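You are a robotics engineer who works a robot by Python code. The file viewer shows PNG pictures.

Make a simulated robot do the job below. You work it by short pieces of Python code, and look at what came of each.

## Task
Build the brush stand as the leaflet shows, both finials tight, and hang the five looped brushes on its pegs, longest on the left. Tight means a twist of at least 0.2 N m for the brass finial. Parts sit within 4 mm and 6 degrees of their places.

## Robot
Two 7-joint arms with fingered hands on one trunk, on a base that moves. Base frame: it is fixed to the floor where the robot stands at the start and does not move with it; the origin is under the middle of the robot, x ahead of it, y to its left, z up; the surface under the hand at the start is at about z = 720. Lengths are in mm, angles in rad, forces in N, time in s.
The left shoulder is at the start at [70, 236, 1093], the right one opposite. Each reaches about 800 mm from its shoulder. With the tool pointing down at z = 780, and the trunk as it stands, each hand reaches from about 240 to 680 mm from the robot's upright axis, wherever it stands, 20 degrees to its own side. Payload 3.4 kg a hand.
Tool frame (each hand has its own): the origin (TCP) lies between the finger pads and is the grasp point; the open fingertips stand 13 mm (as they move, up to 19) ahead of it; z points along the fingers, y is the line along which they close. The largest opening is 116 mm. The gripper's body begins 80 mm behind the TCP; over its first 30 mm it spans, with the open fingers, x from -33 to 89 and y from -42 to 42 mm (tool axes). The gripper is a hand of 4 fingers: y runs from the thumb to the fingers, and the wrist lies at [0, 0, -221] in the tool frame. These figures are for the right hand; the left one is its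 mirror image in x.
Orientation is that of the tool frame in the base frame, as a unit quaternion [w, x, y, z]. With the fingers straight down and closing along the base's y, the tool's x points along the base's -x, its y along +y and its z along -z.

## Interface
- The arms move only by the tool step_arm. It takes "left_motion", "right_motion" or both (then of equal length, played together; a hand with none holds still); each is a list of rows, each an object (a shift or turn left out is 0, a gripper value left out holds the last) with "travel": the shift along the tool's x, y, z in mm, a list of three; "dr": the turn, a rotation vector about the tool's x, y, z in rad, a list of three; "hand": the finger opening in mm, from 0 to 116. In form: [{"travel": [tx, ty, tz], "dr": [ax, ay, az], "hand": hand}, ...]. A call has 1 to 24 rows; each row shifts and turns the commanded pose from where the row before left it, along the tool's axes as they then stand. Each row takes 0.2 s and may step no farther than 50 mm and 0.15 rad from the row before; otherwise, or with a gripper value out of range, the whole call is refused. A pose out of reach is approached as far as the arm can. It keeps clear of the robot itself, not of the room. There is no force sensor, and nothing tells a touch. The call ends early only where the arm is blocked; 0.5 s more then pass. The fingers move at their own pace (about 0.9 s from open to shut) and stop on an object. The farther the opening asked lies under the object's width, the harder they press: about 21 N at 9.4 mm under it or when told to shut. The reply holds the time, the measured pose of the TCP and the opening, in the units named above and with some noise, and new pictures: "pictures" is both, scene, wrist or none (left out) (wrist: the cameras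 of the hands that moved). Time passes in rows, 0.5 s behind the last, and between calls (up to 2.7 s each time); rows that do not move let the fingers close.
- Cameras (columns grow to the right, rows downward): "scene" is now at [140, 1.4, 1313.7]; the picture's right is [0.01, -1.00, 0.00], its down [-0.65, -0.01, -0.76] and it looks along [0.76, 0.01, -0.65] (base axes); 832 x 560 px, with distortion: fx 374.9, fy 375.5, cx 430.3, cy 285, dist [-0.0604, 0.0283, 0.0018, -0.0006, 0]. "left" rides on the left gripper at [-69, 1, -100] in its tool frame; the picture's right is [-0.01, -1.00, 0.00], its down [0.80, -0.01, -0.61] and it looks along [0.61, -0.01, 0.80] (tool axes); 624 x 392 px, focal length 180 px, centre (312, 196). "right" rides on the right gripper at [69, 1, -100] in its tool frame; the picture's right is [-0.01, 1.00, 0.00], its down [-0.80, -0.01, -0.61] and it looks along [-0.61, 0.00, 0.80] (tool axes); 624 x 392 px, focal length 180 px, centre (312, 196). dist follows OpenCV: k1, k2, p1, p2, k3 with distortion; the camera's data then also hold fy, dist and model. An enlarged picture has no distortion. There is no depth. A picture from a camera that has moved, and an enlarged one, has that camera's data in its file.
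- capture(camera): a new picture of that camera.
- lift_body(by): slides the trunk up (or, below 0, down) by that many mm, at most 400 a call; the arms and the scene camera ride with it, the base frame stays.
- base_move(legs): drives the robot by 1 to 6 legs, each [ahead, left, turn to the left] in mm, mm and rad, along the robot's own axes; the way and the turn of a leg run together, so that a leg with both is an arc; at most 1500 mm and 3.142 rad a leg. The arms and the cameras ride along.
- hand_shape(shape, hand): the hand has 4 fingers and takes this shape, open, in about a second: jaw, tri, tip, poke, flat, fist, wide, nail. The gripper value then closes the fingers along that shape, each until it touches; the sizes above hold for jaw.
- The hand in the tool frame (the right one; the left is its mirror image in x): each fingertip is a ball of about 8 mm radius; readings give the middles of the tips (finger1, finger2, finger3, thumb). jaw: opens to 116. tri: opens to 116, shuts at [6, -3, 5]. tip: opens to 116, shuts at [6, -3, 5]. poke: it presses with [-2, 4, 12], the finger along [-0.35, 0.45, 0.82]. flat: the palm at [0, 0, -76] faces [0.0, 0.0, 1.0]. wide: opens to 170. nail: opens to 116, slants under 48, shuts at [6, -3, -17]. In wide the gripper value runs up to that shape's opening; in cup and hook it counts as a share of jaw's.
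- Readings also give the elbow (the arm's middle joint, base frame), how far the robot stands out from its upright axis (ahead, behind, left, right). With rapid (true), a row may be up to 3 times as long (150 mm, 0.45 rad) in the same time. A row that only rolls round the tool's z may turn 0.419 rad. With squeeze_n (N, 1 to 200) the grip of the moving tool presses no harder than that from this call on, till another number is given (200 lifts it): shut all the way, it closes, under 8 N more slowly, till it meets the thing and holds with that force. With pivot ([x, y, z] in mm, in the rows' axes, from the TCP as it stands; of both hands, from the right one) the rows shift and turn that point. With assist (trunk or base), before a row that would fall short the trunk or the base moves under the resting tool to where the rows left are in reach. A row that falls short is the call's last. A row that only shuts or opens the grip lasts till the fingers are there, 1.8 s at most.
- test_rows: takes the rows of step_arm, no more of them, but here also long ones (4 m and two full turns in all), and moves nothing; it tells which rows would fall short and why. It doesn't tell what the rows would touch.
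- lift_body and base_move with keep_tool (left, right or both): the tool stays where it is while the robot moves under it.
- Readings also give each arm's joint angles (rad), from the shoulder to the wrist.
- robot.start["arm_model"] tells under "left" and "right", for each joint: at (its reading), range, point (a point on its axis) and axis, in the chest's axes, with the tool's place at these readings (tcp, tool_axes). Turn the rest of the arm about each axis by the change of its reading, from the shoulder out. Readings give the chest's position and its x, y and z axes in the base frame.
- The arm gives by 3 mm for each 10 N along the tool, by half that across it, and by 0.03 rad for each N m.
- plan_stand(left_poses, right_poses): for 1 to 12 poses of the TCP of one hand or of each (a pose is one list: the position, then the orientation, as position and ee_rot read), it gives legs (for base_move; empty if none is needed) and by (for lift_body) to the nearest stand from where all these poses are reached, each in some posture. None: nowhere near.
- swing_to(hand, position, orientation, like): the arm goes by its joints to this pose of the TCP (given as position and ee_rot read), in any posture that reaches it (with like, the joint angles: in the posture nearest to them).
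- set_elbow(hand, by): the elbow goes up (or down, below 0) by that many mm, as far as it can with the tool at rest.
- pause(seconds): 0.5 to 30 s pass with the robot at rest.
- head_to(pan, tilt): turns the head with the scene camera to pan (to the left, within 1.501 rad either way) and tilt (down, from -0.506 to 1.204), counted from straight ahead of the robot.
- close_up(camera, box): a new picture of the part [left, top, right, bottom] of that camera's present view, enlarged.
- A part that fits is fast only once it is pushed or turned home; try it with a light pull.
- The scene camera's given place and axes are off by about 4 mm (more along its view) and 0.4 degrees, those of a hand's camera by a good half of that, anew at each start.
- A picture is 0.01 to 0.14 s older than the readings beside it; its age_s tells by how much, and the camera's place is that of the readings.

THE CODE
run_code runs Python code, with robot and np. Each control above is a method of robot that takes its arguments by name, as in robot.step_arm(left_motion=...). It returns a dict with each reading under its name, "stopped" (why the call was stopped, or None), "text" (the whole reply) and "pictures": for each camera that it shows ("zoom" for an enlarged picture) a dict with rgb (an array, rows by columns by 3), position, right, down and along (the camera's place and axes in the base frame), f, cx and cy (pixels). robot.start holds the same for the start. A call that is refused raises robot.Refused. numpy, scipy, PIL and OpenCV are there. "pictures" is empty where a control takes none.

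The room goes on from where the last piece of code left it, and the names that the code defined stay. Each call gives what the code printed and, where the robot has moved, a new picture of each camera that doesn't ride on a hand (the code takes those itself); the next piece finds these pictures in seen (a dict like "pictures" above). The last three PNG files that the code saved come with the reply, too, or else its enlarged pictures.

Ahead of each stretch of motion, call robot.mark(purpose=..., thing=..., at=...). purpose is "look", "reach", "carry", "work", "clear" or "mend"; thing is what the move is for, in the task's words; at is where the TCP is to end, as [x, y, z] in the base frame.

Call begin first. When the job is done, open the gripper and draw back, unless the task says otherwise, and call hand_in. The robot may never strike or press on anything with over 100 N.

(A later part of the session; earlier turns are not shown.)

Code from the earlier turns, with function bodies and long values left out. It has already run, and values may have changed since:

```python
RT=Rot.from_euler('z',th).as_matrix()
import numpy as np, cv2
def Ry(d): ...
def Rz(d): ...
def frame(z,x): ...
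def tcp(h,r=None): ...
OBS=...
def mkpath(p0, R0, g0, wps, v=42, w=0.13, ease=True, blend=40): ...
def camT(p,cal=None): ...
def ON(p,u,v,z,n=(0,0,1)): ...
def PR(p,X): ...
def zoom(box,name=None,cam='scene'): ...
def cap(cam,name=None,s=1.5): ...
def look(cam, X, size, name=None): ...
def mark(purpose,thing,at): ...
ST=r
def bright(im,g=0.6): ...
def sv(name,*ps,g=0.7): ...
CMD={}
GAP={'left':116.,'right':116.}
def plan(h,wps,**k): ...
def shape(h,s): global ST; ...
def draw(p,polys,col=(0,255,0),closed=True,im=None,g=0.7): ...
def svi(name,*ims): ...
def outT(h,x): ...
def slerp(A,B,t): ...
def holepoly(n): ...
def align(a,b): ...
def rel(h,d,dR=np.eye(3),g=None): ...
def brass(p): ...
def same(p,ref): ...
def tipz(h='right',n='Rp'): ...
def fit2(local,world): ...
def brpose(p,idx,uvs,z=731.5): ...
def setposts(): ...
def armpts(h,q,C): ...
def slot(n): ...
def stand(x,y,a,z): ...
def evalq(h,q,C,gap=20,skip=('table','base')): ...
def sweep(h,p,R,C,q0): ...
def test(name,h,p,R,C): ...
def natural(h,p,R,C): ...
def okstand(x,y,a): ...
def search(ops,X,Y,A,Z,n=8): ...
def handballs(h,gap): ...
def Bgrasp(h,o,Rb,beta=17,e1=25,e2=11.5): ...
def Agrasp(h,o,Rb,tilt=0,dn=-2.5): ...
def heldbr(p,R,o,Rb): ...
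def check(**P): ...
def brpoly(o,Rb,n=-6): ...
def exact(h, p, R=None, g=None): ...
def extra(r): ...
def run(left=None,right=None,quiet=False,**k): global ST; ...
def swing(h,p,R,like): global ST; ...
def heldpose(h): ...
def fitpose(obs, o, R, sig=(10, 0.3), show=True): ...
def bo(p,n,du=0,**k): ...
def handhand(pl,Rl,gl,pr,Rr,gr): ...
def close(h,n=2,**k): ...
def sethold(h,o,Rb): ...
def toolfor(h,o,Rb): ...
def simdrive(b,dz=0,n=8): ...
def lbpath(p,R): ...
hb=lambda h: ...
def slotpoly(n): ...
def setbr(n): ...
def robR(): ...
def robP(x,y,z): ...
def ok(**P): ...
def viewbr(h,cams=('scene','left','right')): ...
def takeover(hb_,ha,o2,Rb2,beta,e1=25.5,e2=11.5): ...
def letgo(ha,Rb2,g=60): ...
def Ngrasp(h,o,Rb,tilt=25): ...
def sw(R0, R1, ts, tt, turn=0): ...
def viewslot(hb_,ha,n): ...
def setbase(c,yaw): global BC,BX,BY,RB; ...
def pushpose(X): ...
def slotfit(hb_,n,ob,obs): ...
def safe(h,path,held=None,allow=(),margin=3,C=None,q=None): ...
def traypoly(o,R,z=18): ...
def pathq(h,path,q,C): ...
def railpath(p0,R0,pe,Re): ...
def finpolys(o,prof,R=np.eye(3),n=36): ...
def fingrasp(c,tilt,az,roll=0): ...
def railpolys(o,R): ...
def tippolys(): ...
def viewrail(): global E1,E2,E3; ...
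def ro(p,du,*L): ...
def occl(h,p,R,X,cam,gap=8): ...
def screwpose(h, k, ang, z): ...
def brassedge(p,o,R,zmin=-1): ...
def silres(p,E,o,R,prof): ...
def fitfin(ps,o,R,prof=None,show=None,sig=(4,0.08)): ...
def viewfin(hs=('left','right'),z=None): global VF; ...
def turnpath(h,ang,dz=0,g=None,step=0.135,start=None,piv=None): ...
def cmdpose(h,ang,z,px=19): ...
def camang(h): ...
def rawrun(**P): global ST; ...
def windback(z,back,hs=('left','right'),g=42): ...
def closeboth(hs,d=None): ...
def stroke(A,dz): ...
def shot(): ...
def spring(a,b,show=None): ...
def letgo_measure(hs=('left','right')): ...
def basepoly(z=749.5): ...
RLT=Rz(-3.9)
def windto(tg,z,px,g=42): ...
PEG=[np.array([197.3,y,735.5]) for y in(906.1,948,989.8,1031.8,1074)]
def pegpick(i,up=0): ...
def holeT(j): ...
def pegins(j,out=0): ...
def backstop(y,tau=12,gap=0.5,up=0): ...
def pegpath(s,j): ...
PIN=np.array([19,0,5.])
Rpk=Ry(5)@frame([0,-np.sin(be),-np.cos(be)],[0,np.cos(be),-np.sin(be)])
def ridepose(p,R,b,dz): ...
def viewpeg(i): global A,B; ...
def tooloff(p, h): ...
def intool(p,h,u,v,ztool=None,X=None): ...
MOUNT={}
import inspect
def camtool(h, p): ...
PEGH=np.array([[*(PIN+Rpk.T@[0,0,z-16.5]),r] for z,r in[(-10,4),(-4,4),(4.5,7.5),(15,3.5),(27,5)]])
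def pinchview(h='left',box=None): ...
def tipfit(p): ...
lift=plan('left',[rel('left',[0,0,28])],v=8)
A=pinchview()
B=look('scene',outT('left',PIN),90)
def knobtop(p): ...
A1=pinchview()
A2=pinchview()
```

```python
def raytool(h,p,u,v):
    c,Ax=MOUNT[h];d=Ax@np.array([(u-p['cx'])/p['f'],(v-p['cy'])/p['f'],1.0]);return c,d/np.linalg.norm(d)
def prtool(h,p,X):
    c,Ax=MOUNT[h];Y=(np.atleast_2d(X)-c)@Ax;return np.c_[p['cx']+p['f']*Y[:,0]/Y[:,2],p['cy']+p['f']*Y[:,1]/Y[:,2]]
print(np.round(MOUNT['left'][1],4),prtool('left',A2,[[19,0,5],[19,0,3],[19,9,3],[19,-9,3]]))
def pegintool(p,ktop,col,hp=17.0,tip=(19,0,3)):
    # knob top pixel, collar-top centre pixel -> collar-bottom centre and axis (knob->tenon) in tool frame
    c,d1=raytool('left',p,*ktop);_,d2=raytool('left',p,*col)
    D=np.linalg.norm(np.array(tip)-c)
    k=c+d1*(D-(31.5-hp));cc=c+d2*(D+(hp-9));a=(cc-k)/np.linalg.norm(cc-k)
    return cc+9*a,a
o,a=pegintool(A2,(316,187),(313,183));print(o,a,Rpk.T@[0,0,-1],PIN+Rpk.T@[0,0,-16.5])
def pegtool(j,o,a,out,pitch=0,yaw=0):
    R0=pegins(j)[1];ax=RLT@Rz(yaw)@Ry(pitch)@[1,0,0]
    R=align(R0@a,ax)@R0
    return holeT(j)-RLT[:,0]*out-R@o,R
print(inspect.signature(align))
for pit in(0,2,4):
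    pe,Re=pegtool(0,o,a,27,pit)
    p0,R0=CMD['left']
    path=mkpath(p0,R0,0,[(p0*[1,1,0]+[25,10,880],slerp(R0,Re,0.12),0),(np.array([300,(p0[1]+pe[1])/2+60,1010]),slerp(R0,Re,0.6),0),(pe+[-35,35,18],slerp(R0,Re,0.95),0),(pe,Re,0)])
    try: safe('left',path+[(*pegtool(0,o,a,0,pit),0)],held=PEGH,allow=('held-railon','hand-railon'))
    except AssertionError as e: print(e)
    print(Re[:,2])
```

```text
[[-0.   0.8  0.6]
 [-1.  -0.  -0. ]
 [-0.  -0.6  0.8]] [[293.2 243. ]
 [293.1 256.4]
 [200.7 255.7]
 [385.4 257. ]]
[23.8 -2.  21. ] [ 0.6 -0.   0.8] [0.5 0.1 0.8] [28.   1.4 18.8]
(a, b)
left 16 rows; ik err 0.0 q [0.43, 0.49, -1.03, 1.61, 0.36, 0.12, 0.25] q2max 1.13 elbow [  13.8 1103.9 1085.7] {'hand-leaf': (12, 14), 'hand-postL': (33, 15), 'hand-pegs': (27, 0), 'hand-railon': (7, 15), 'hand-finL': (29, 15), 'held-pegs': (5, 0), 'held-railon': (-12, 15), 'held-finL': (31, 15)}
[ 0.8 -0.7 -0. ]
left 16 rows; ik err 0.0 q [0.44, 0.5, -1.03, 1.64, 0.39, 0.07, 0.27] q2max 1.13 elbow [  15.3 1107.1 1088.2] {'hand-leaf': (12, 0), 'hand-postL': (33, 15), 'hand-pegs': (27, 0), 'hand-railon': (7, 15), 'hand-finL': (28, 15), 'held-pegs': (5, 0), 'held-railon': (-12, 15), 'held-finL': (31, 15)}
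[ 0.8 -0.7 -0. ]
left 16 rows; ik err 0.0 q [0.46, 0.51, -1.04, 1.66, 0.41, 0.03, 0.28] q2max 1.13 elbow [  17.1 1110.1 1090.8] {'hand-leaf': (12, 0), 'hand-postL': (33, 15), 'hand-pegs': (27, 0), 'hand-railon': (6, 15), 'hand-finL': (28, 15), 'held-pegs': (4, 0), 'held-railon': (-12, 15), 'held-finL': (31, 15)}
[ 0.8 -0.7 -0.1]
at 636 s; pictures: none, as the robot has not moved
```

```python
np.set_printoptions(precision=3,suppress=True)
print(MOUNT['left'])
for p in (A1,A2):
    pm,Rm=tcp('left');print(PR(p,np.array([outT('left',np.array(x,float)) for x in([19,0,5],[19,9,3],[19,-9,3])])))
    print([ (k,p[k]) for k in p if k!='rgb'])
    ct=camT(p);print(ct)
    print(Rm.T@(ct[0]-pm))
print(Rm.T@RT.T@np.array([A2['right'],A2['down'],A2['along']]).T if RT.shape==(3,3) else RT)
print(Rm.T@RT@np.array([A2['right'],A2['down'],A2['along']]).T)
np.set_printoptions(precision=1,suppress=True)
```

```text
(array([ -70.8  ,    0.   , -100.142]), array([[-0.011,  0.795,  0.606],
       [-1.   , -0.008, -0.007],
       [-0.001, -0.606,  0.796]]))
[[316.134 193.657]
 [220.848 206.412]
 [411.717 207.445]]
[('position', array([1292.7,  276.8,  914.5])), ('right', array([-0.441,  0.893,  0.091])), ('down', array([0.897, 0.436, 0.074])), ('along', array([ 0.027,  0.114, -0.993])), ('f', 1400.1), ('cx', 304.2), ('cy', 164.8), ('age_s', 0.027), ('cam', 'left'), ('_M', array([[-0.996, -0.003, -0.091],
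       [-0.01 ,  0.997,  0.074],
       [ 0.091,  0.075, -0.993]])), ('_o', array([210.507, 887.841, 914.5  ]))]
(array([210.099, 889.483, 911.304]), array([[-0.996, -0.001, -0.092],
       [-0.008,  0.997,  0.076],
       [ 0.092,  0.077, -0.993]]))
[-64.588   2.172 -99.252]
[[317.133 194.14 ]
 [221.868 206.899]
 [412.719 207.932]]
[('position', array([1292.7,  276.7,  914.5])), ('right', array([-0.441,  0.893,  0.091])), ('down', array([0.897, 0.436, 0.074])), ('along', array([ 0.027,  0.114, -0.993])), ('f', 1400.1), ('cx', 304.2), ('cy', 164.8), ('age_s', 0.014), ('cam', 'left'), ('_M', array([[-0.996, -0.003, -0.091],
       [-0.01 ,  0.997,  0.074],
       [ 0.091,  0.075, -0.993]])), ('_o', array([210.598, 887.798, 914.5  ]))]
(array([210.189, 889.44 , 911.304]), array([[-0.996, -0.001, -0.092],
       [-0.008,  0.997,  0.076],
       [ 0.092,  0.077, -0.993]]))
[-64.629   2.261 -99.235]
[[-0.01   0.794  0.607]
 [-1.    -0.007 -0.006]
 [-0.001 -0.607  0.794]]
[[ 0.578 -0.596  0.557]
 [ 0.604  0.772  0.199]
 [-0.548  0.222  0.807]]
at 636 s; pictures: none, as the robot has not moved
```

```python
def mount_from(h,p,nom):
    M=p['_M'];o_,Mc=camT(p);dl=M.T@(o_-p['_o']);dR=M.T@Mc
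    return np.array(nom,float)+MOUNT0[h][1]@dl,MOUNT0[h][1]@dR
MOUNT0={h:MOUNT[h] for h in MOUNT}
MOUNT['left']=mount_from('left',A2,[-69,1,-100]);print(MOUNT['left'][0])
print(prtool('left',A2,[[19,0,5],[19,9,3],[19,-9,3]]))
o,a=pegintool(A2,(316,187),(313,183));print(o,np.round(a,3).tolist(),np.round(Rpk.T@[0,0,-1],3).tolist(),PIN+Rpk.T@[0,0,-16.5])
pe,Re=pegtool(0,o,a,27,0)
p0,R0=CMD['left']
path=mkpath(p0,R0,0,[(p0*[1,1,0]+[25,12,880],slerp(R0,Re,0.12),0),(np.array([300,(p0[1]+pe[1])/2+60,1015]),slerp(R0,Re,0.6),0),(pe+[-35,35,18],slerp(R0,Re,0.95),0),(pe,Re,0)])
safe('left',path,held=PEGH,allow=('held-railon','hand-railon'))
```

```text
[-65.9   0.9 -98.2]
[[300.9 213.4]
 [205.4 226.3]
 [396.4 227.4]]
[26.2 -1.3 19.1] [0.606, -0.004, 0.795] [0.543, 0.087, 0.835] [28.   1.4 18.8]
left 16 rows; ik err 0.0 q [0.33, 0.52, -0.98, 1.71, 0.34, 0.09, 0.22] q2max 1.13 elbow [ -10.6 1107.9 1079. ] {'hand-leaf': (11, 15), 'hand-pegs': (26, 0), 'hand-railon': (34, 15), 'held-pegs': (4, 0), 'held-railon': (12, 15)}
at 636 s; pictures: none, as the robot has not moved
```

```python
Ax=MOUNT['left'][1];d=Ax@np.array([(311.5-304.2)/1400.1,(202-164.8)/1400.1,1])
MOUNT['left']=(np.array([19,0,4.0])-d*138.1,Ax);print(MOUNT['left'][0])
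o,a=pegintool(A2,(316,187),(313,183));print(o,np.round(a,3).tolist())
pe,Re=pegtool(0,o,a,27,1)
p0,R0=CMD['left']
path=mkpath(p0,R0,0,[(p0*[1,1,0]+[25,12,880],slerp(R0,Re,0.12),0),(np.array([300,(p0[1]+pe[1])/2+60,1015]),slerp(R0,Re,0.6),0),(pe+[-35,35,18],slerp(R0,Re,0.95),0),(pe,Re,0)])
safe('left',path,held=PEGH,allow=('held-railon','hand-railon'))
run(left=path,squeeze_n=3)
print(ST['left_fingertips'])
A=pinchview();print(knobtop(A))
L=look('left',holeT(0)-[10,20,0],150)
Rr=look('right',holeT(0)-[20,0,0],90);S=look('scene',holeT(0)-[20,0,0],110)
sv('a.png',A,L);sv('b.png',Rr,S)
```

```text
[ -67.9    1.9 -103.4]
[27.5 -0.3 18. ] [0.606, -0.003, 0.796]
left 15 rows; ik err 0.0 q [0.33, 0.52, -0.98, 1.72, 0.33, 0.07, 0.24] q2max 1.13 elbow [ -10.3 1107.4 1078.9] {'hand-leaf': (11, 14), 'hand-pegs': (27, 0), 'hand-railon': (34, 14), 'held-pegs': (5, 0), 'held-railon': (12, 14)}
left at [ 396.5  780.8 1025.1] off cmd [ 1.   1.7 -2.3] mrad [ 0.4 -3.1  3.3] gap 0.2 q [0.32, 0.52, -0.97, 1.73, 0.32, 0.08, 0.23] elbow [ -15.9 1107.  1081.7]
[[-19.2, 6.4, 4.6], [19.3, 6.8, 3.4], [19.3, -5.4, 4.1], [-17.8, -5.6, 5.2]]
(np.int64(413), np.int64(101), 103)
at 639 s; pictures: scene, a.png, b.png
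```

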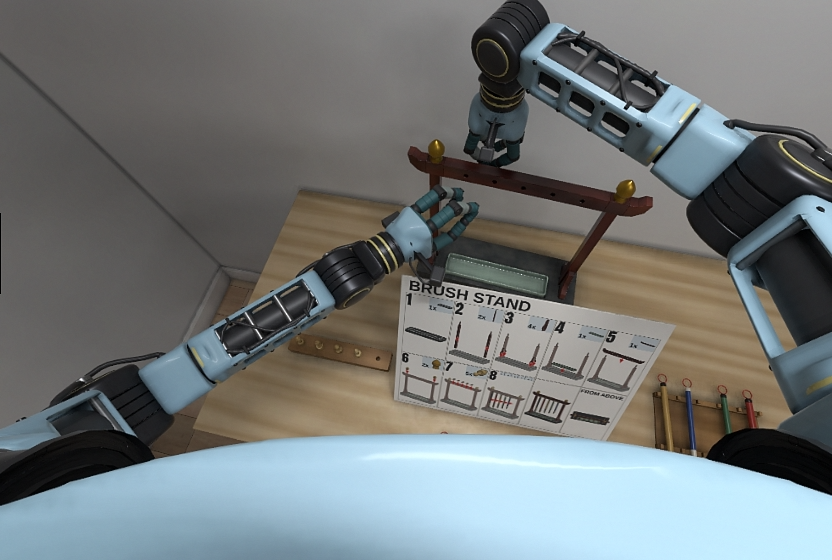

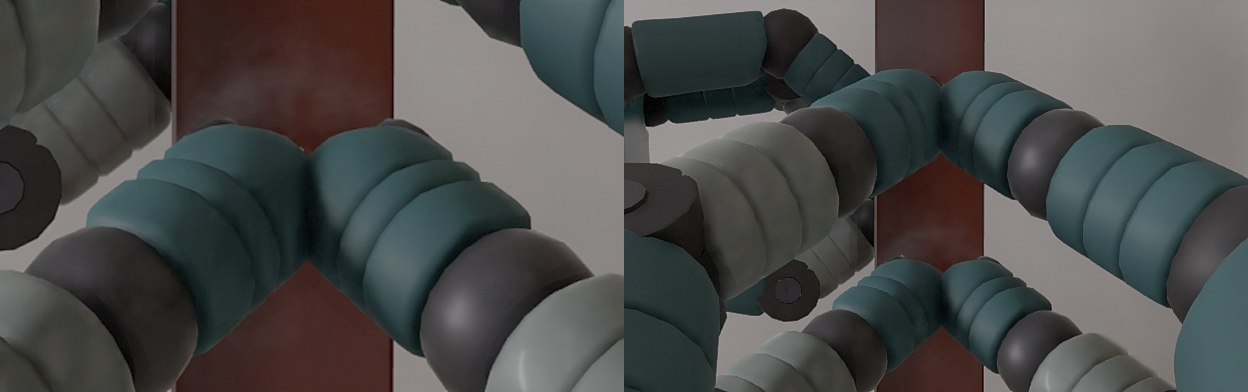

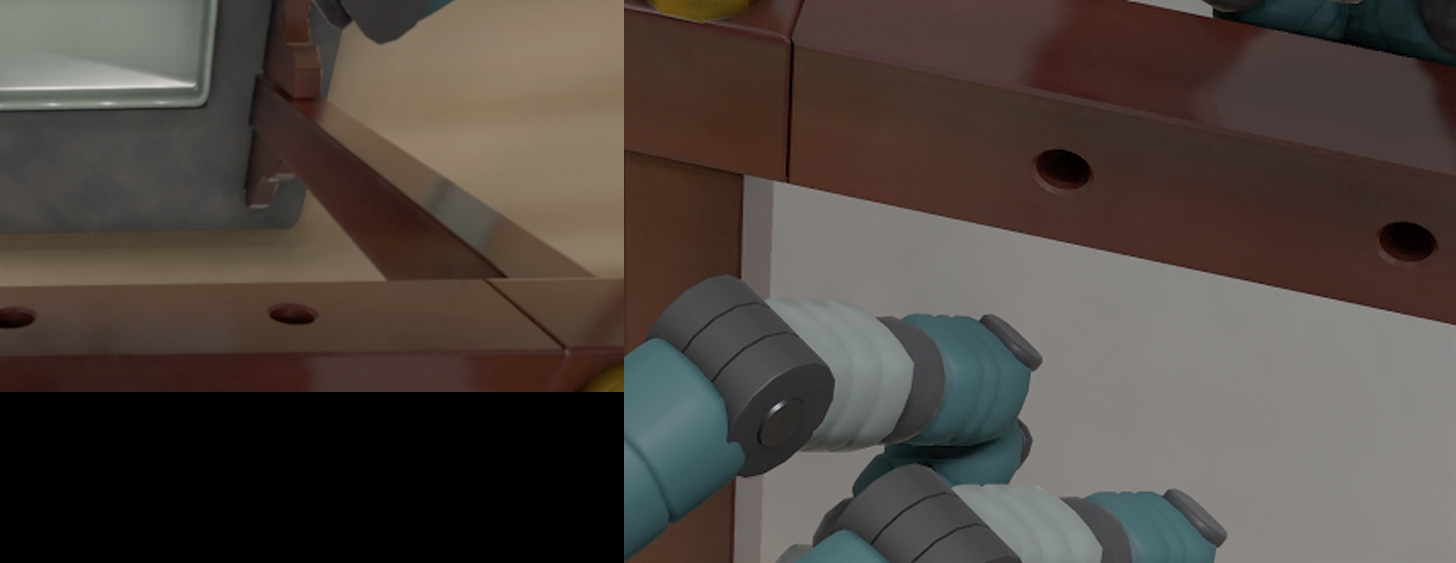

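```python
S=cap('scene')
Z1=zoom([180,170,460,360]);Z2=zoom([180,290,460,450])
sv('a.png',Z1,Z2)
L=cap('left');Rr=cap('right');sv('b.png',L,Rr)
sv('c.png',zoom([400,220,680,400]))
```

```text
at 639 s; pictures: a.png, b.png, c.png
```

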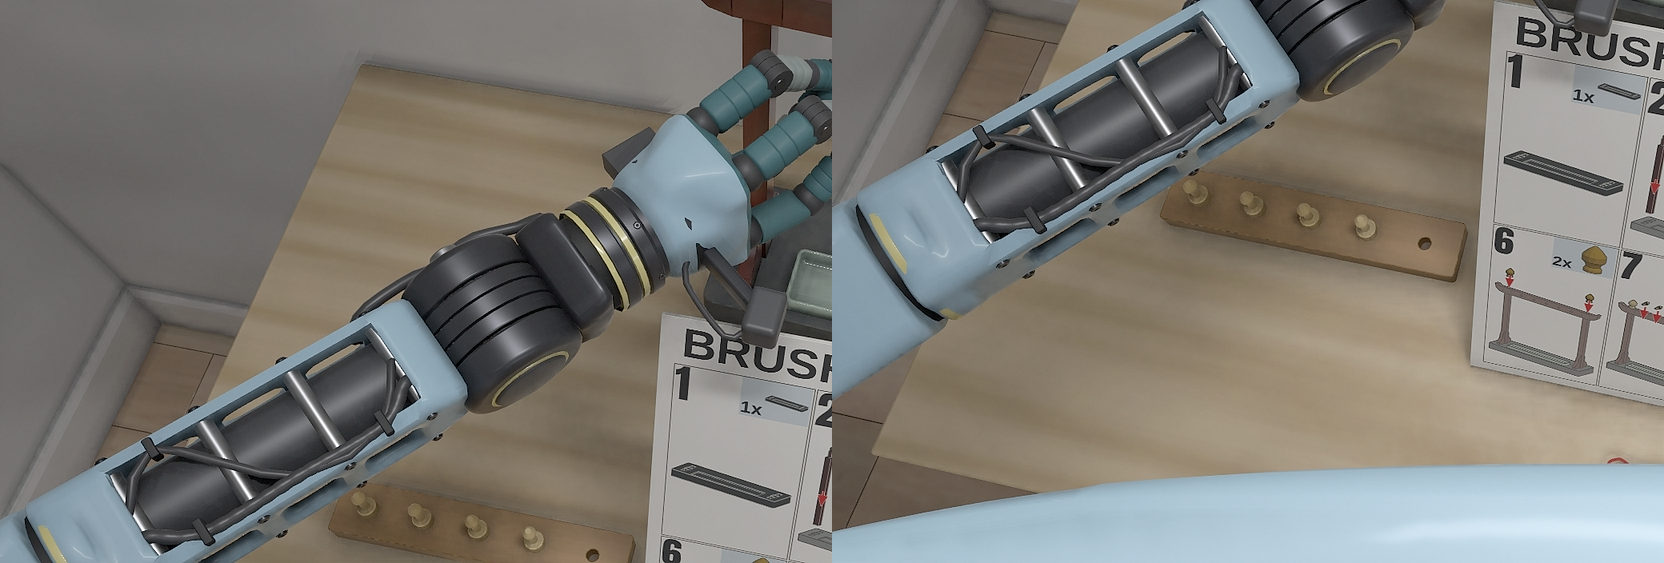

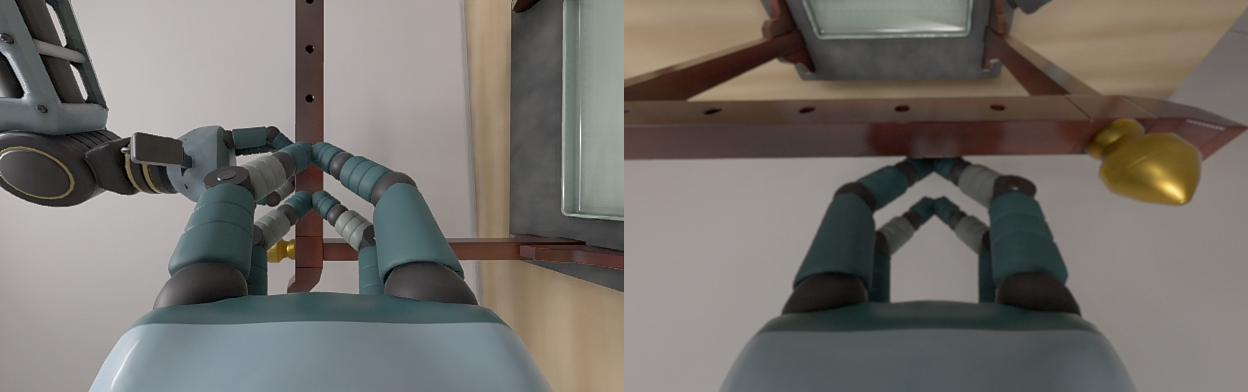

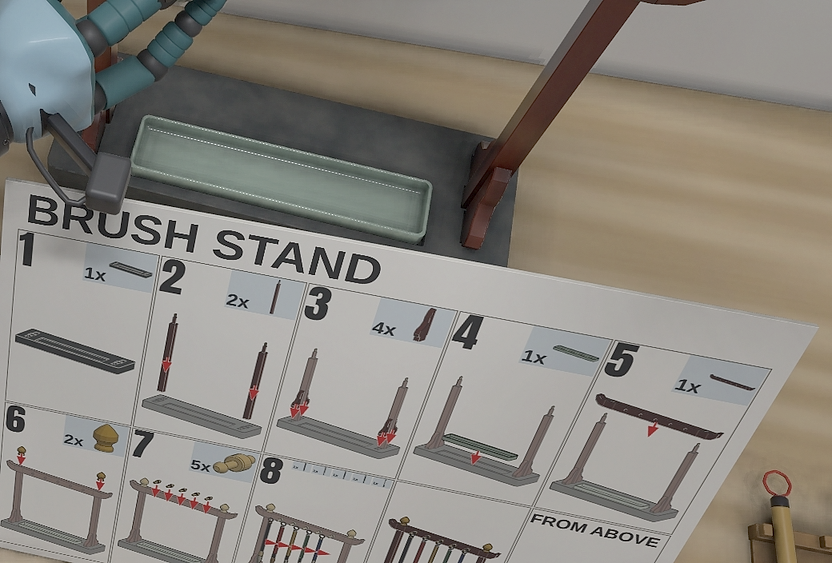

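```python
p0,R0=CMD['left'];Rd=pegpick(0)[1]
tgt=np.array([330,915,900.])
mark('mend','dropped peg',tgt)
path=mkpath(p0,R0,0,[(p0+[-35,45,15],slerp(R0,Rd,0.1),10),(np.array([335,885,1000.]),slerp(R0,Rd,0.5),20),(tgt,Rd,30)])
safe('left',path)
run(left=path,squeeze_n=200)
L=cap('left');sv('a.png',cv2.resize(L['rgb'],None,fx=2.2,fy=2.2,interpolation=cv2.INTER_CUBIC))
```

```text
left 15 rows; ik err 0.1 q [0.88, 0.63, -1.26, 1.35, 1.65, -1.19, 0.33] q2max 0.99 elbow [  76.2 1150.1 1167.9] {'hand-leaf': (14, 0)}
left at [330.4 916.  897.8] off cmd [ 0.4  1.  -2.2] mrad [-2.3  1.8  1.4] gap 29.3 q [0.84, 0.63, -1.2, 1.37, 1.62, -1.21, 0.34] elbow [  70.3 1149.9 1160.8]
at 643 s; pictures: scene, a.png
```

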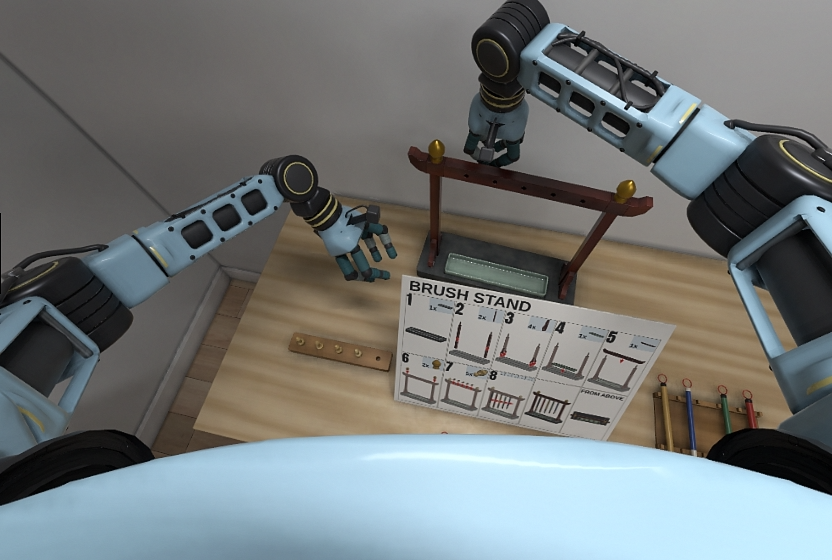

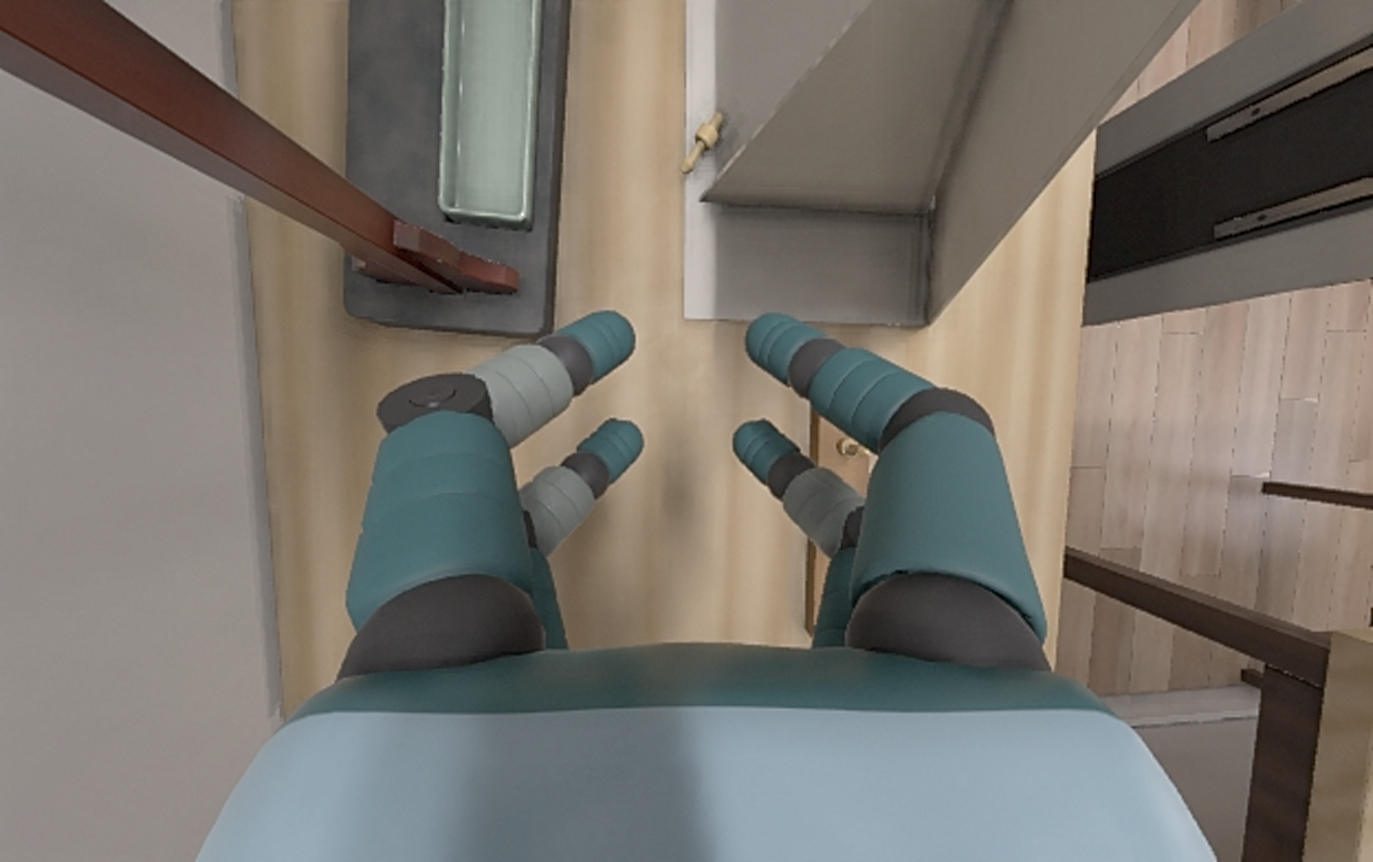

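```python
Z=zoom([320-40,66-25,320+40,66+25],cam='left');Z2=zoom([280,0,480,160],cam='left')
sv('a.png',Z,Z2)
print(ON(L,320,66,726))
for nm,uv,z in[('plate corner',(684/2.2,319/2.2),721),('plate corner front',(928/2.2,325/2.2),721),('strut tip',(699/2.2,200/2.2),722),('strut root',(930/2.2,213/2.2),722),('base corner',(552/2.2,335/2.2),749.5)]:
    print(nm,ON(L,*uv,z))
print(OBS['leaf'],OBS['strut'],OBS['base'],OBS['table'])
```

```text
[302.2 734.8 726. ]
plate corner [314.9 855.  721. ]
plate corner front [122.  854.1 721. ]
strut tip [304.8 770.3 722. ]
strut root [126.1 769.9 722. ]
base corner [403.6 873.5 749.5]
([200, 644, 853], array([[ 0.9,  0. ,  0.5],
       [ 0. ,  1. ,  0. ],
       [-0.5,  0. ,  0.9]]), [3, 211, 154]) ([255, 644, 770], array([[1., 0., 0.],
       [0., 1., 0.],
       [0., 0., 1.]]), [35, 128, 50]) (array([457. , 689.6, 734.5]), array([[ 1. ,  0.1,  0. ],
       [-0.1,  1. , -0. ],
       [-0. ,  0. ,  1. ]]), [58, 180, 15]) ([305, 620, 700], array([[1., 0., 0.],
       [0., 1., 0.],
       [0., 0., 1.]]), [312, 625, 20])
(B, skip=())
(h, p, R, gap=60)
at 643 s; pictures: a.png
```

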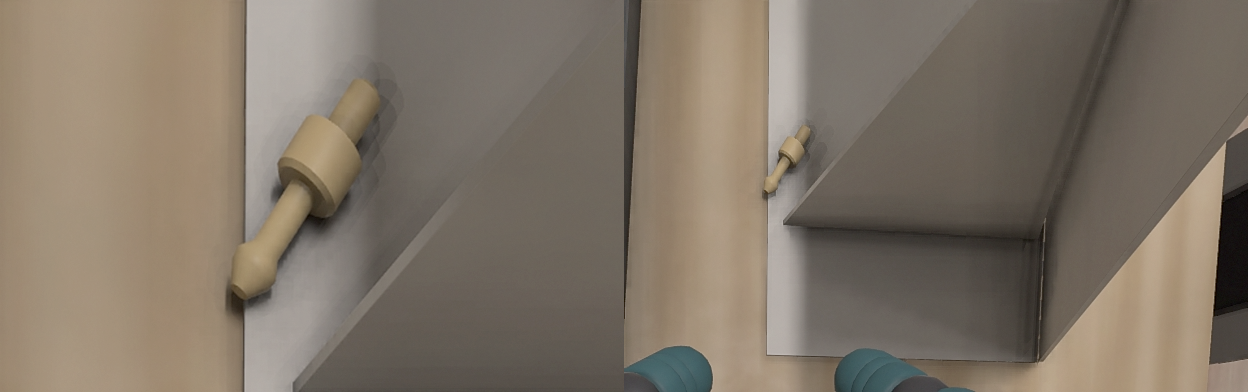

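```python
Z=zoom([320-26,66-17,320+26,66+17],cam='left');print(Z['f'],Z['cx'],Z['cy'])
im=cv2.resize(bright(Z['rgb'],0.7),None,fx=2,fy=2,interpolation=cv2.INTER_CUBIC)
for x in range(0,im.shape[1],100): cv2.line(im,(x,0),(x,8),(255,0,0),1);cv2.putText(im,str(x),(x,22),0,0.45,(255,0,0),1)
for y in range(0,im.shape[0],100): cv2.line(im,(0,y),(8,y),(255,0,0),1);cv2.putText(im,str(y),(10,y+4),0,0.45,(255,0,0),1)
svi('a.png',im);print(camT(Z)[0])
Zl=zoom([425,362,470,405]);sv('b.png',Zl)
```

```text
2069.6 219.8 1694.8
[ 340.9  915.6 1017.9]
at 643 s; pictures: a.png, b.png
```

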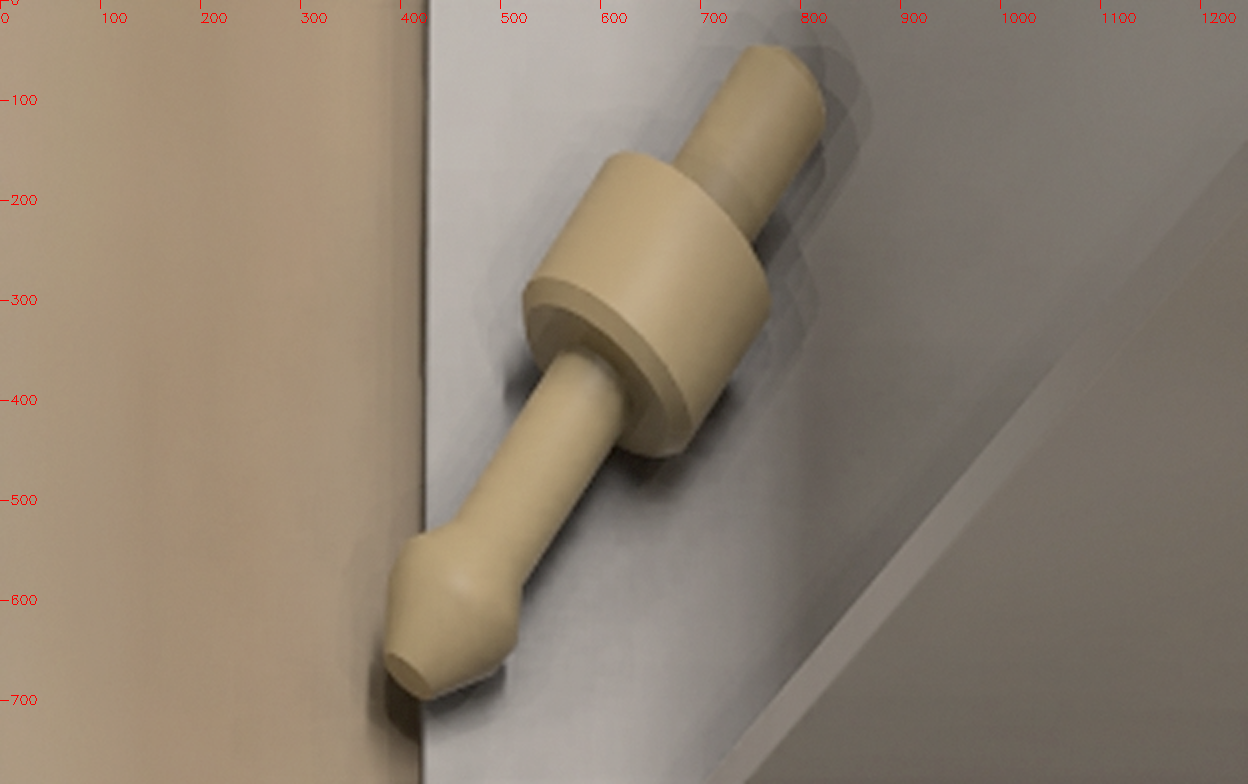

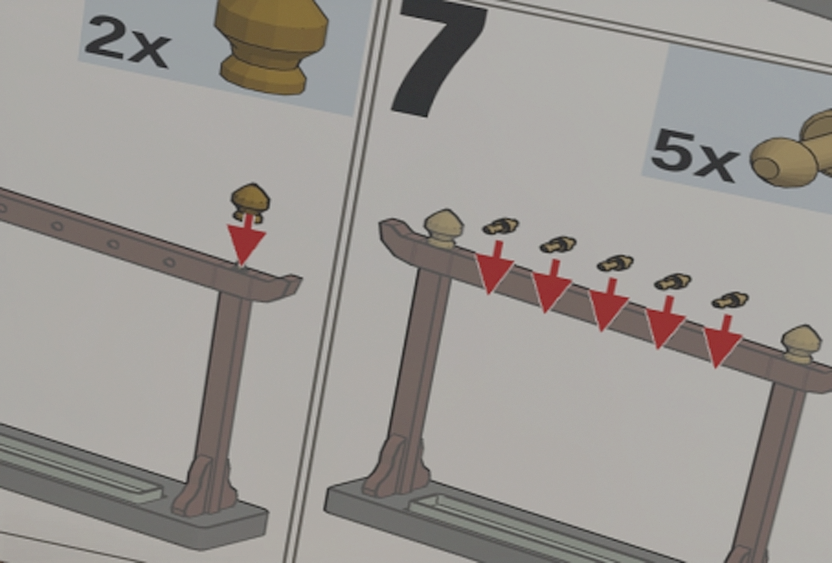

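```python
zc=728.5
pts={'tip':(406,676),'knobmax':(455,595),'neck0':(490,553),'collar top':(600,378),'collar edge':(608,363),'collar bottom':(690,235),'tenon end':(785,82)}
W={k:ON(Z,u/2,v/2,zc) for k,(u,v) in pts.items()}
ax=W['tip']-W['tenon end'];ax/=np.linalg.norm(ax)
for k in W: print(k,W[k],round(float((W[k]-W['collar bottom'])@ax),1))
print('axis',np.round(ax,3).tolist())
PP2=[(-14,3.1),(-13,3.75),(0,3.75),(0,7),(11,7),(12,6),(12,3),(27,3),(30,4.8),(32,4.6),(36.5,2)]
Rl=frame(ax,[0,0,1])
im=draw(Z,finpolys(W['collar bottom'],PP2,Rl));svi('a.png',cv2.resize(im,None,fx=2,fy=2,interpolation=cv2.INTER_CUBIC))
```

```text
tip [317.  755.4 728.5] 34.9
knobmax [313.8 750.  728.5] 28.6
neck0 [311.4 747.2 728.5] 24.9
collar top [304.1 735.6 728.5] 11.2
collar edge [303.6 734.6 728.5] 10.1
collar bottom [298.2 726.1 728.5] 0.0
tenon end [291.9 715.9 728.5] -11.9
axis [0.536, 0.844, 0.0]
at 643 s; pictures: a.png
```

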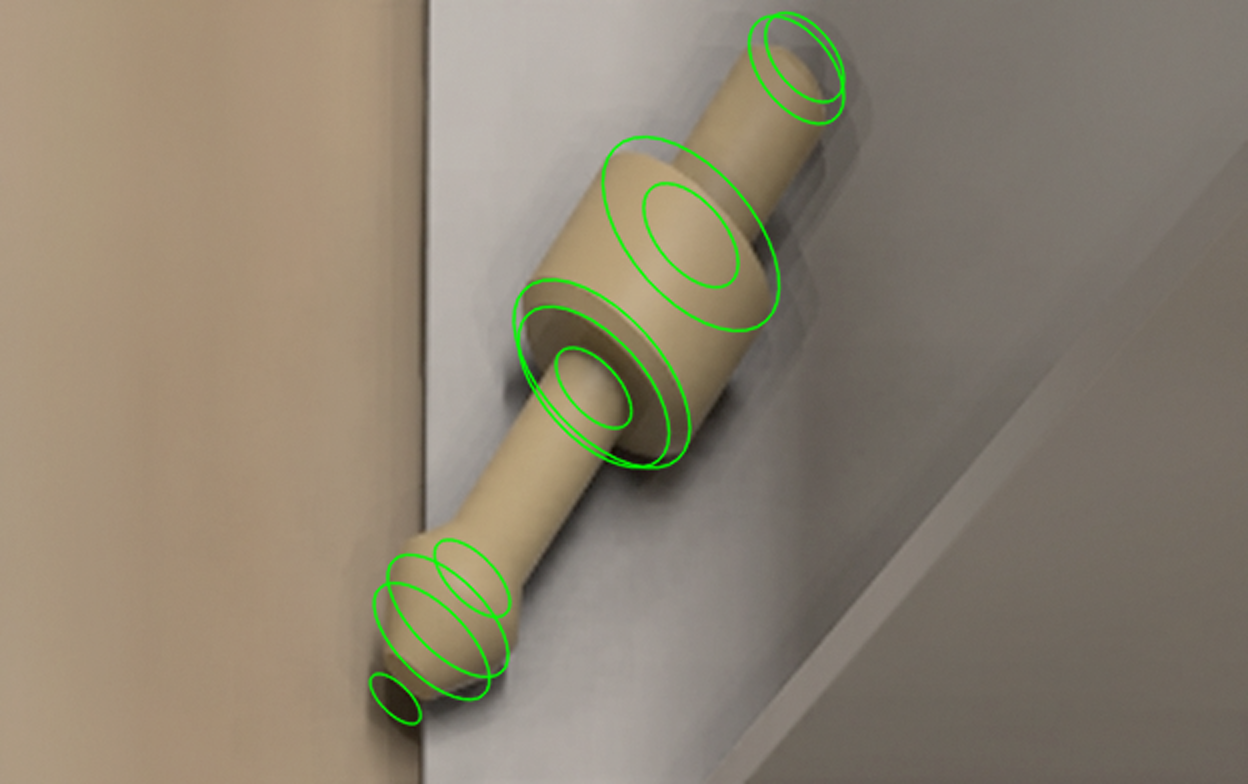

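```python
PP=[(-12,2.8),(-11,3.5),(0,3.5),(0,6.75),(9,6.75),(10,5.8),(10,3),(24,3),(27,4.6),(29,4.6),(33.5,2.1)]
DROP=(np.array([298.8,727.0,728.5]),np.array([0.536,0.844,0]))
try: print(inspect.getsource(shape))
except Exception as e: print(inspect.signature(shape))
mark('reach','second peg',pegpick(1,60)[0])
shape('left','nail')
print(ST['left_fingertips'],ST['left_finger_gap'],GAP)
path=plan('left',[(*pegpick(1,70),14)])
safe('left',path)
run(left=path)
print(ST['left_fingertips'],ST['left_finger_gap'])
A=zoom([313-80,200-50,313+80,200+50],cam='left');B=look('scene',outT('left',np.array([0,0,-20.])),150)
sv('a.png',A,B)
```

```text
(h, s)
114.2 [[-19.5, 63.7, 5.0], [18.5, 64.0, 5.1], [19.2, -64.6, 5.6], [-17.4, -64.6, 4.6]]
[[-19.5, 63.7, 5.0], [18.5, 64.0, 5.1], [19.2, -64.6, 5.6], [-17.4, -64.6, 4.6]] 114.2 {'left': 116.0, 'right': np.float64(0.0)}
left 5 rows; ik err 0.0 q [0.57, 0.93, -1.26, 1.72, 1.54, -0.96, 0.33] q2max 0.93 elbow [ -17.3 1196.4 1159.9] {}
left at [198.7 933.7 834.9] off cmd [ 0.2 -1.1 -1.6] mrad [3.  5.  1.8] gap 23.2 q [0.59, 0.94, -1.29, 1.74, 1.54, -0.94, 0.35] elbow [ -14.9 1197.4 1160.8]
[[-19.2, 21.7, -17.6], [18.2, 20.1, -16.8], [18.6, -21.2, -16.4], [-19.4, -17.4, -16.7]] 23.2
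at 646 s; pictures: scene, a.png
```

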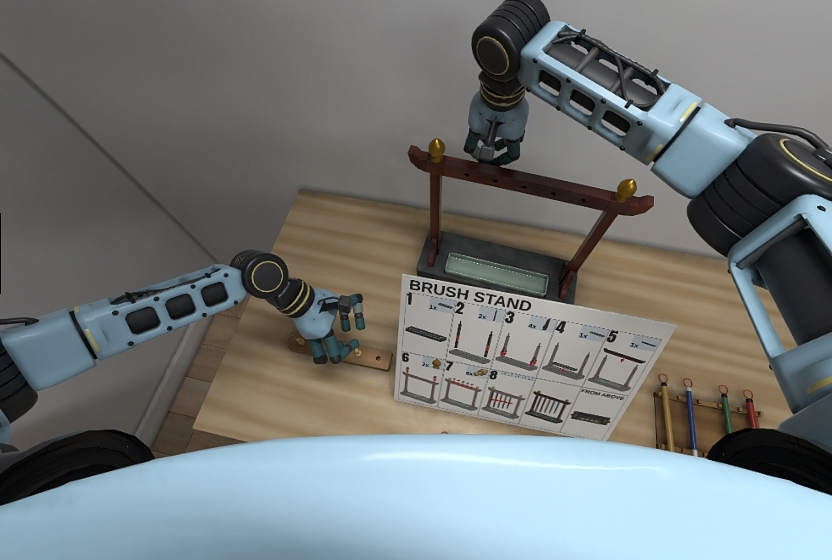

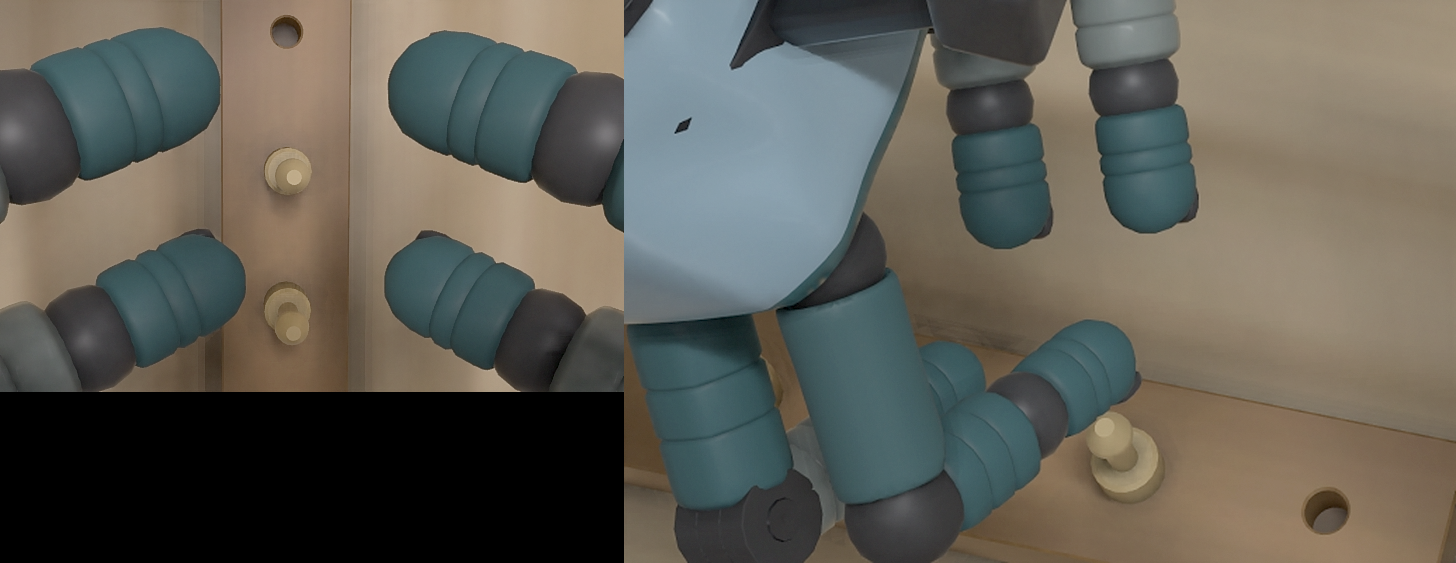

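```python
r=robot.capture(camera='left');print(r['text'][:600])
B=look('scene',outT('left',np.array([-19,0,-15.])),75);A=zoom([313-40,215-25,313+40,215+25],cam='left')
sv('a.png',A,B)
print([k for k in robot.start.keys()])
print(robot.start['text'][:3000])
```

```text
taken
['stopped', 'text', 'time', 'left_position', 'left_ee_rot', 'left_finger_gap', 'left_shape', 'left_fingertips', 'left_joint angles', 'left_elbow', 'right_position', 'right_ee_rot', 'right_finger_gap', 'right_shape', 'right_fingertips', 'right_joint angles', 'right_elbow', 'trunk travel left (down, up)', 'robot x, y, heading', 'stands out', 'chest position', 'chest axes', 'head pan, tilt', 'pictures', 'arm_model']
time: 0.0
left_position: [503.7, 264.6, 948.0]
left_ee_rot: [-0.001, 0.0, 1.0, 0.0]
left_finger_gap: 116.0
left_shape: jaw
left_fingertips: [[-19.2, 65.8, 4.3], [18.8, 66.2, 5.0], [18.7, -65.8, 5.3], [-19.2, -66.2, 4.5]]
left_joint angles: [1.253, 0.812, -0.895, 1.627, 1.356, -2.012, 2.264]
left_elbow: [271.3, 417.5, 1049.5]
right_position: [511.9, -226.6, 999.8]
right_ee_rot: [0.0, 0.0, 1.0, -0.001]
right_finger_gap: 116.0
right_shape: jaw
right_fingertips: [[19.2, 66.2, 5.2], [-19.1, 65.4, 4.5], [-19.1, -66.0, 4.8], [18.6, -66.4, 5.3]]
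right_joint angles: [1.515, 0.726, -1.089, 1.527, 1.501, -2.012, -0.796]
right_elbow: [291.5, -397.7, 1095.1]
trunk travel left (down, up): [-600.0, 340.0]
robot x, y, heading: [2.1, 0.9, -0.006]
stands out: [600.0, 263.0, 496.0, 474.0]
chest position: [3.1, 0.7, 1093.1]
chest axes: [[1.0, 0.0, -0.0032], [0.0, 1.0, -0.0001], [0.0032, 0.0001, 1.0]]
head pan, tilt: [0.014, 0.7]
at 646 s; pictures: a.png
```

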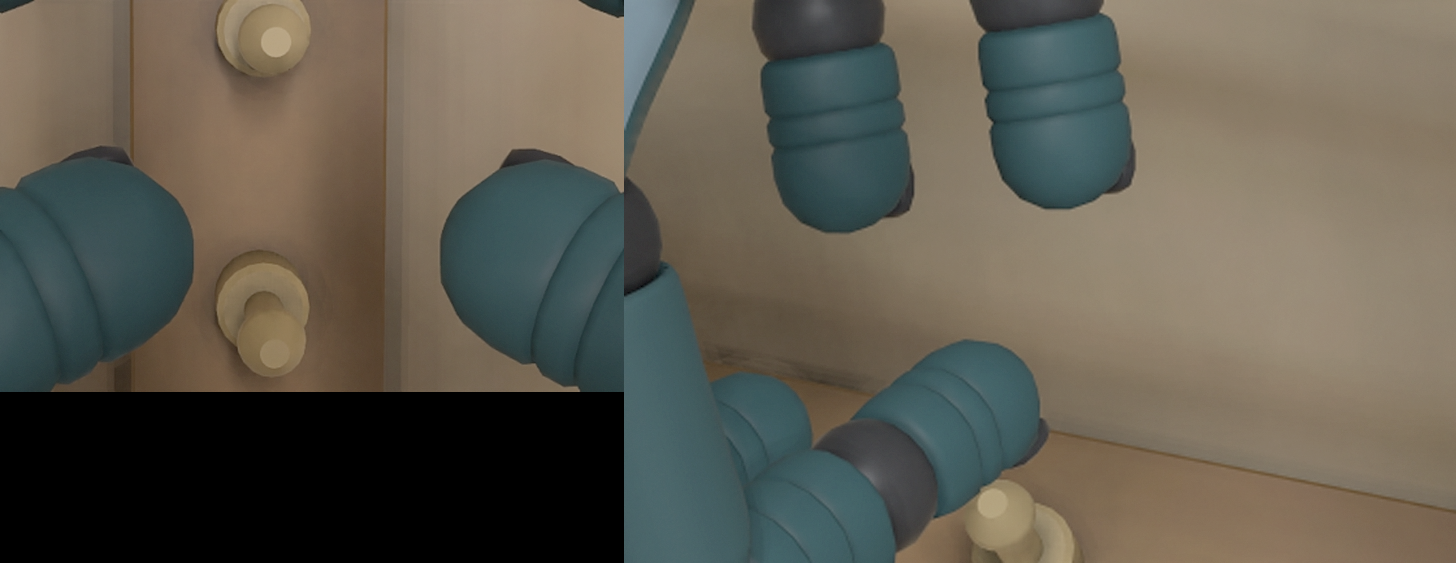

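```python
be=37
Rpk2=frame([0,-np.sin(np.radians(be)),-np.cos(np.radians(be))],[0,1,0])
print(np.round(Rpk2,2).tolist(),np.round(Rpk,2).tolist())
PIN2=np.array([19,0,3.8])
def colpick(i,up=0,corr=(0,0,0)): return PEG[i]+[0,0,8.2+up]+np.array(corr,float)-Rpk2@PIN2,Rpk2
shape('left','jaw')
pp,Rp=colpick(1,0,(0,-1.8,1.3))
path=plan('left',[(pp+[0,0,50],Rp,40),(pp+[0,0,30],Rp,24),(pp+[0,0,3],Rp,21)],v=16,blend=10)
safe('left',path,allow=('hand-pegs','hand-holder'))
mark('reach','second peg',pp)
run(left=path)
print(ST['left_fingertips'],PEG[1]+[0,0,8.2]-outT('left',PIN2))
A=pinchview();B=look('scene',PEG[1]+[0,0,10],80)
sv('a.png',A,B)
```

```text
[[0.0, 1.0, 0.0], [0.8, 0.0, -0.6], [-0.6, 0.0, -0.8]] [[-0.05, 1.0, -0.07], [0.84, 0.0, -0.54], [-0.54, -0.09, -0.84]]
112.4 [[-19.4, 65.1, 4.8], [18.6, 65.1, 4.6], [19.3, -65.0, 5.0], [-18.3, -63.2, 4.8]]
left 7 rows; ik err 0.2 q [0.47, 0.82, -1.28, 1.45, 1.66, -0.79, 0.0] q2max 0.94 elbow [ -19.6 1171.8 1125.8] {'hand-table': (19, 6), 'hand-holder': (4, 6), 'hand-pegs': (3, 5)}
left at [195.4 933.1 762.7] off cmd [-1.9 -0.2  0.2] mrad [ 2.9 -0.1  3.6] gap 19.9 q [0.45, 0.82, -1.26, 1.46, 1.64, -0.78, 0.02] elbow [ -23.1 1171.8 1128.7]
[[-19.1, 10.8, 2.1], [19.4, 13.0, 2.1], [18.9, -18.1, 4.3], [-18.7, -13.9, 2.7]] [ 2.   2.  -4.6]
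at 649 s; pictures: scene, a.png
```

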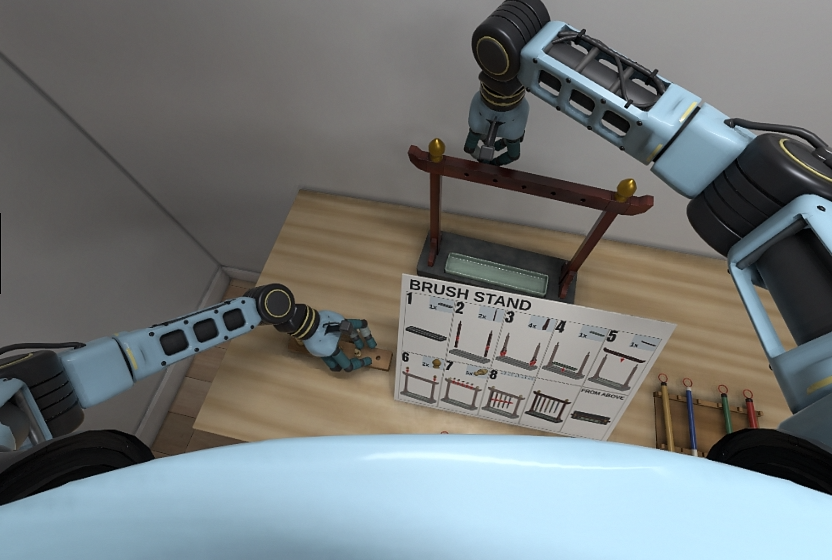

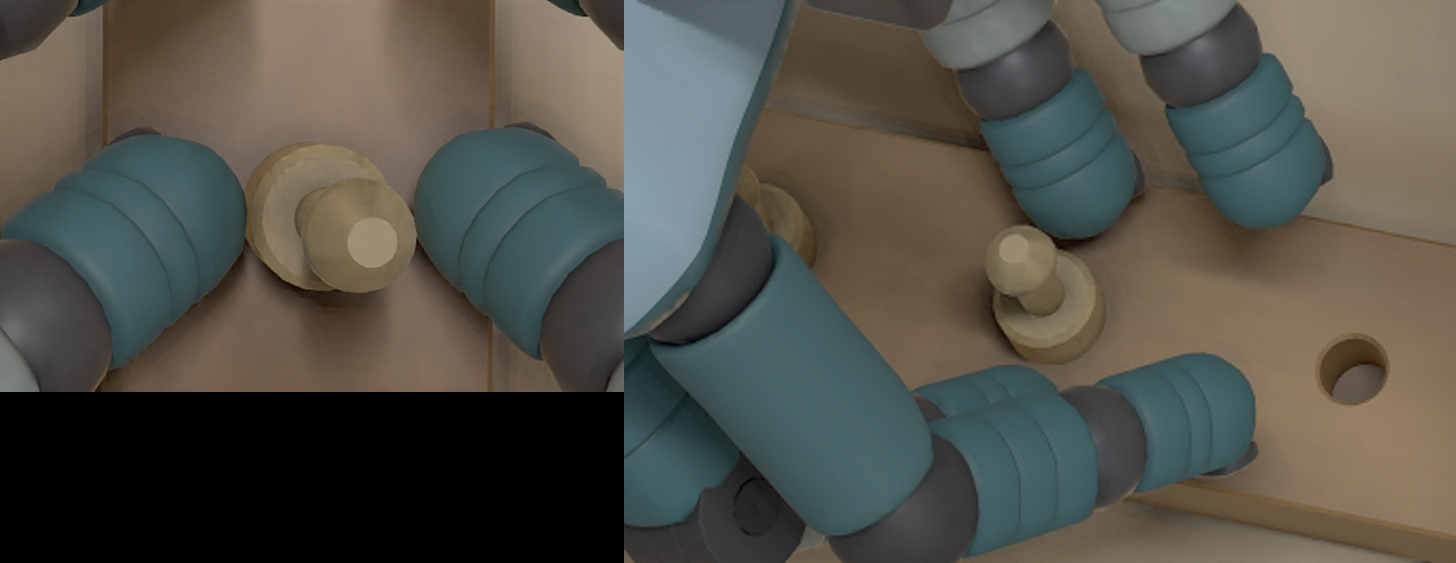

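```python
run(left=[rel('left',[1.5,0,0],g=27)]*2)
print(ST['left_fingertips'],PEG[1]+[0,0,8.2]-outT('left',PIN2))
A=pinchview();B=look('scene',PEG[1]+[0,0,10],80)
svi('a.png',bright(A['rgb'],0.7),draw(B,finpolys(PEG[1],[PP[k] for k in(3,4,8,10)])))
```

```text
left at [197.6 933.4 762. ] off cmd [-1.2  0.  -0.5] mrad [ 4.7 -0.6  3.8] gap 27.9 q [0.45, 0.82, -1.26, 1.46, 1.64, -0.78, 0.01] elbow [ -19.4 1174.1 1128.8]
[[-19.2, 22.5, 5.1], [19.4, 21.5, 5.8], [19.0, -21.2, 5.7], [-17.6, -22.2, 4.2]] [-0.2  1.7 -3.9]
at 650 s; pictures: scene, a.png
```

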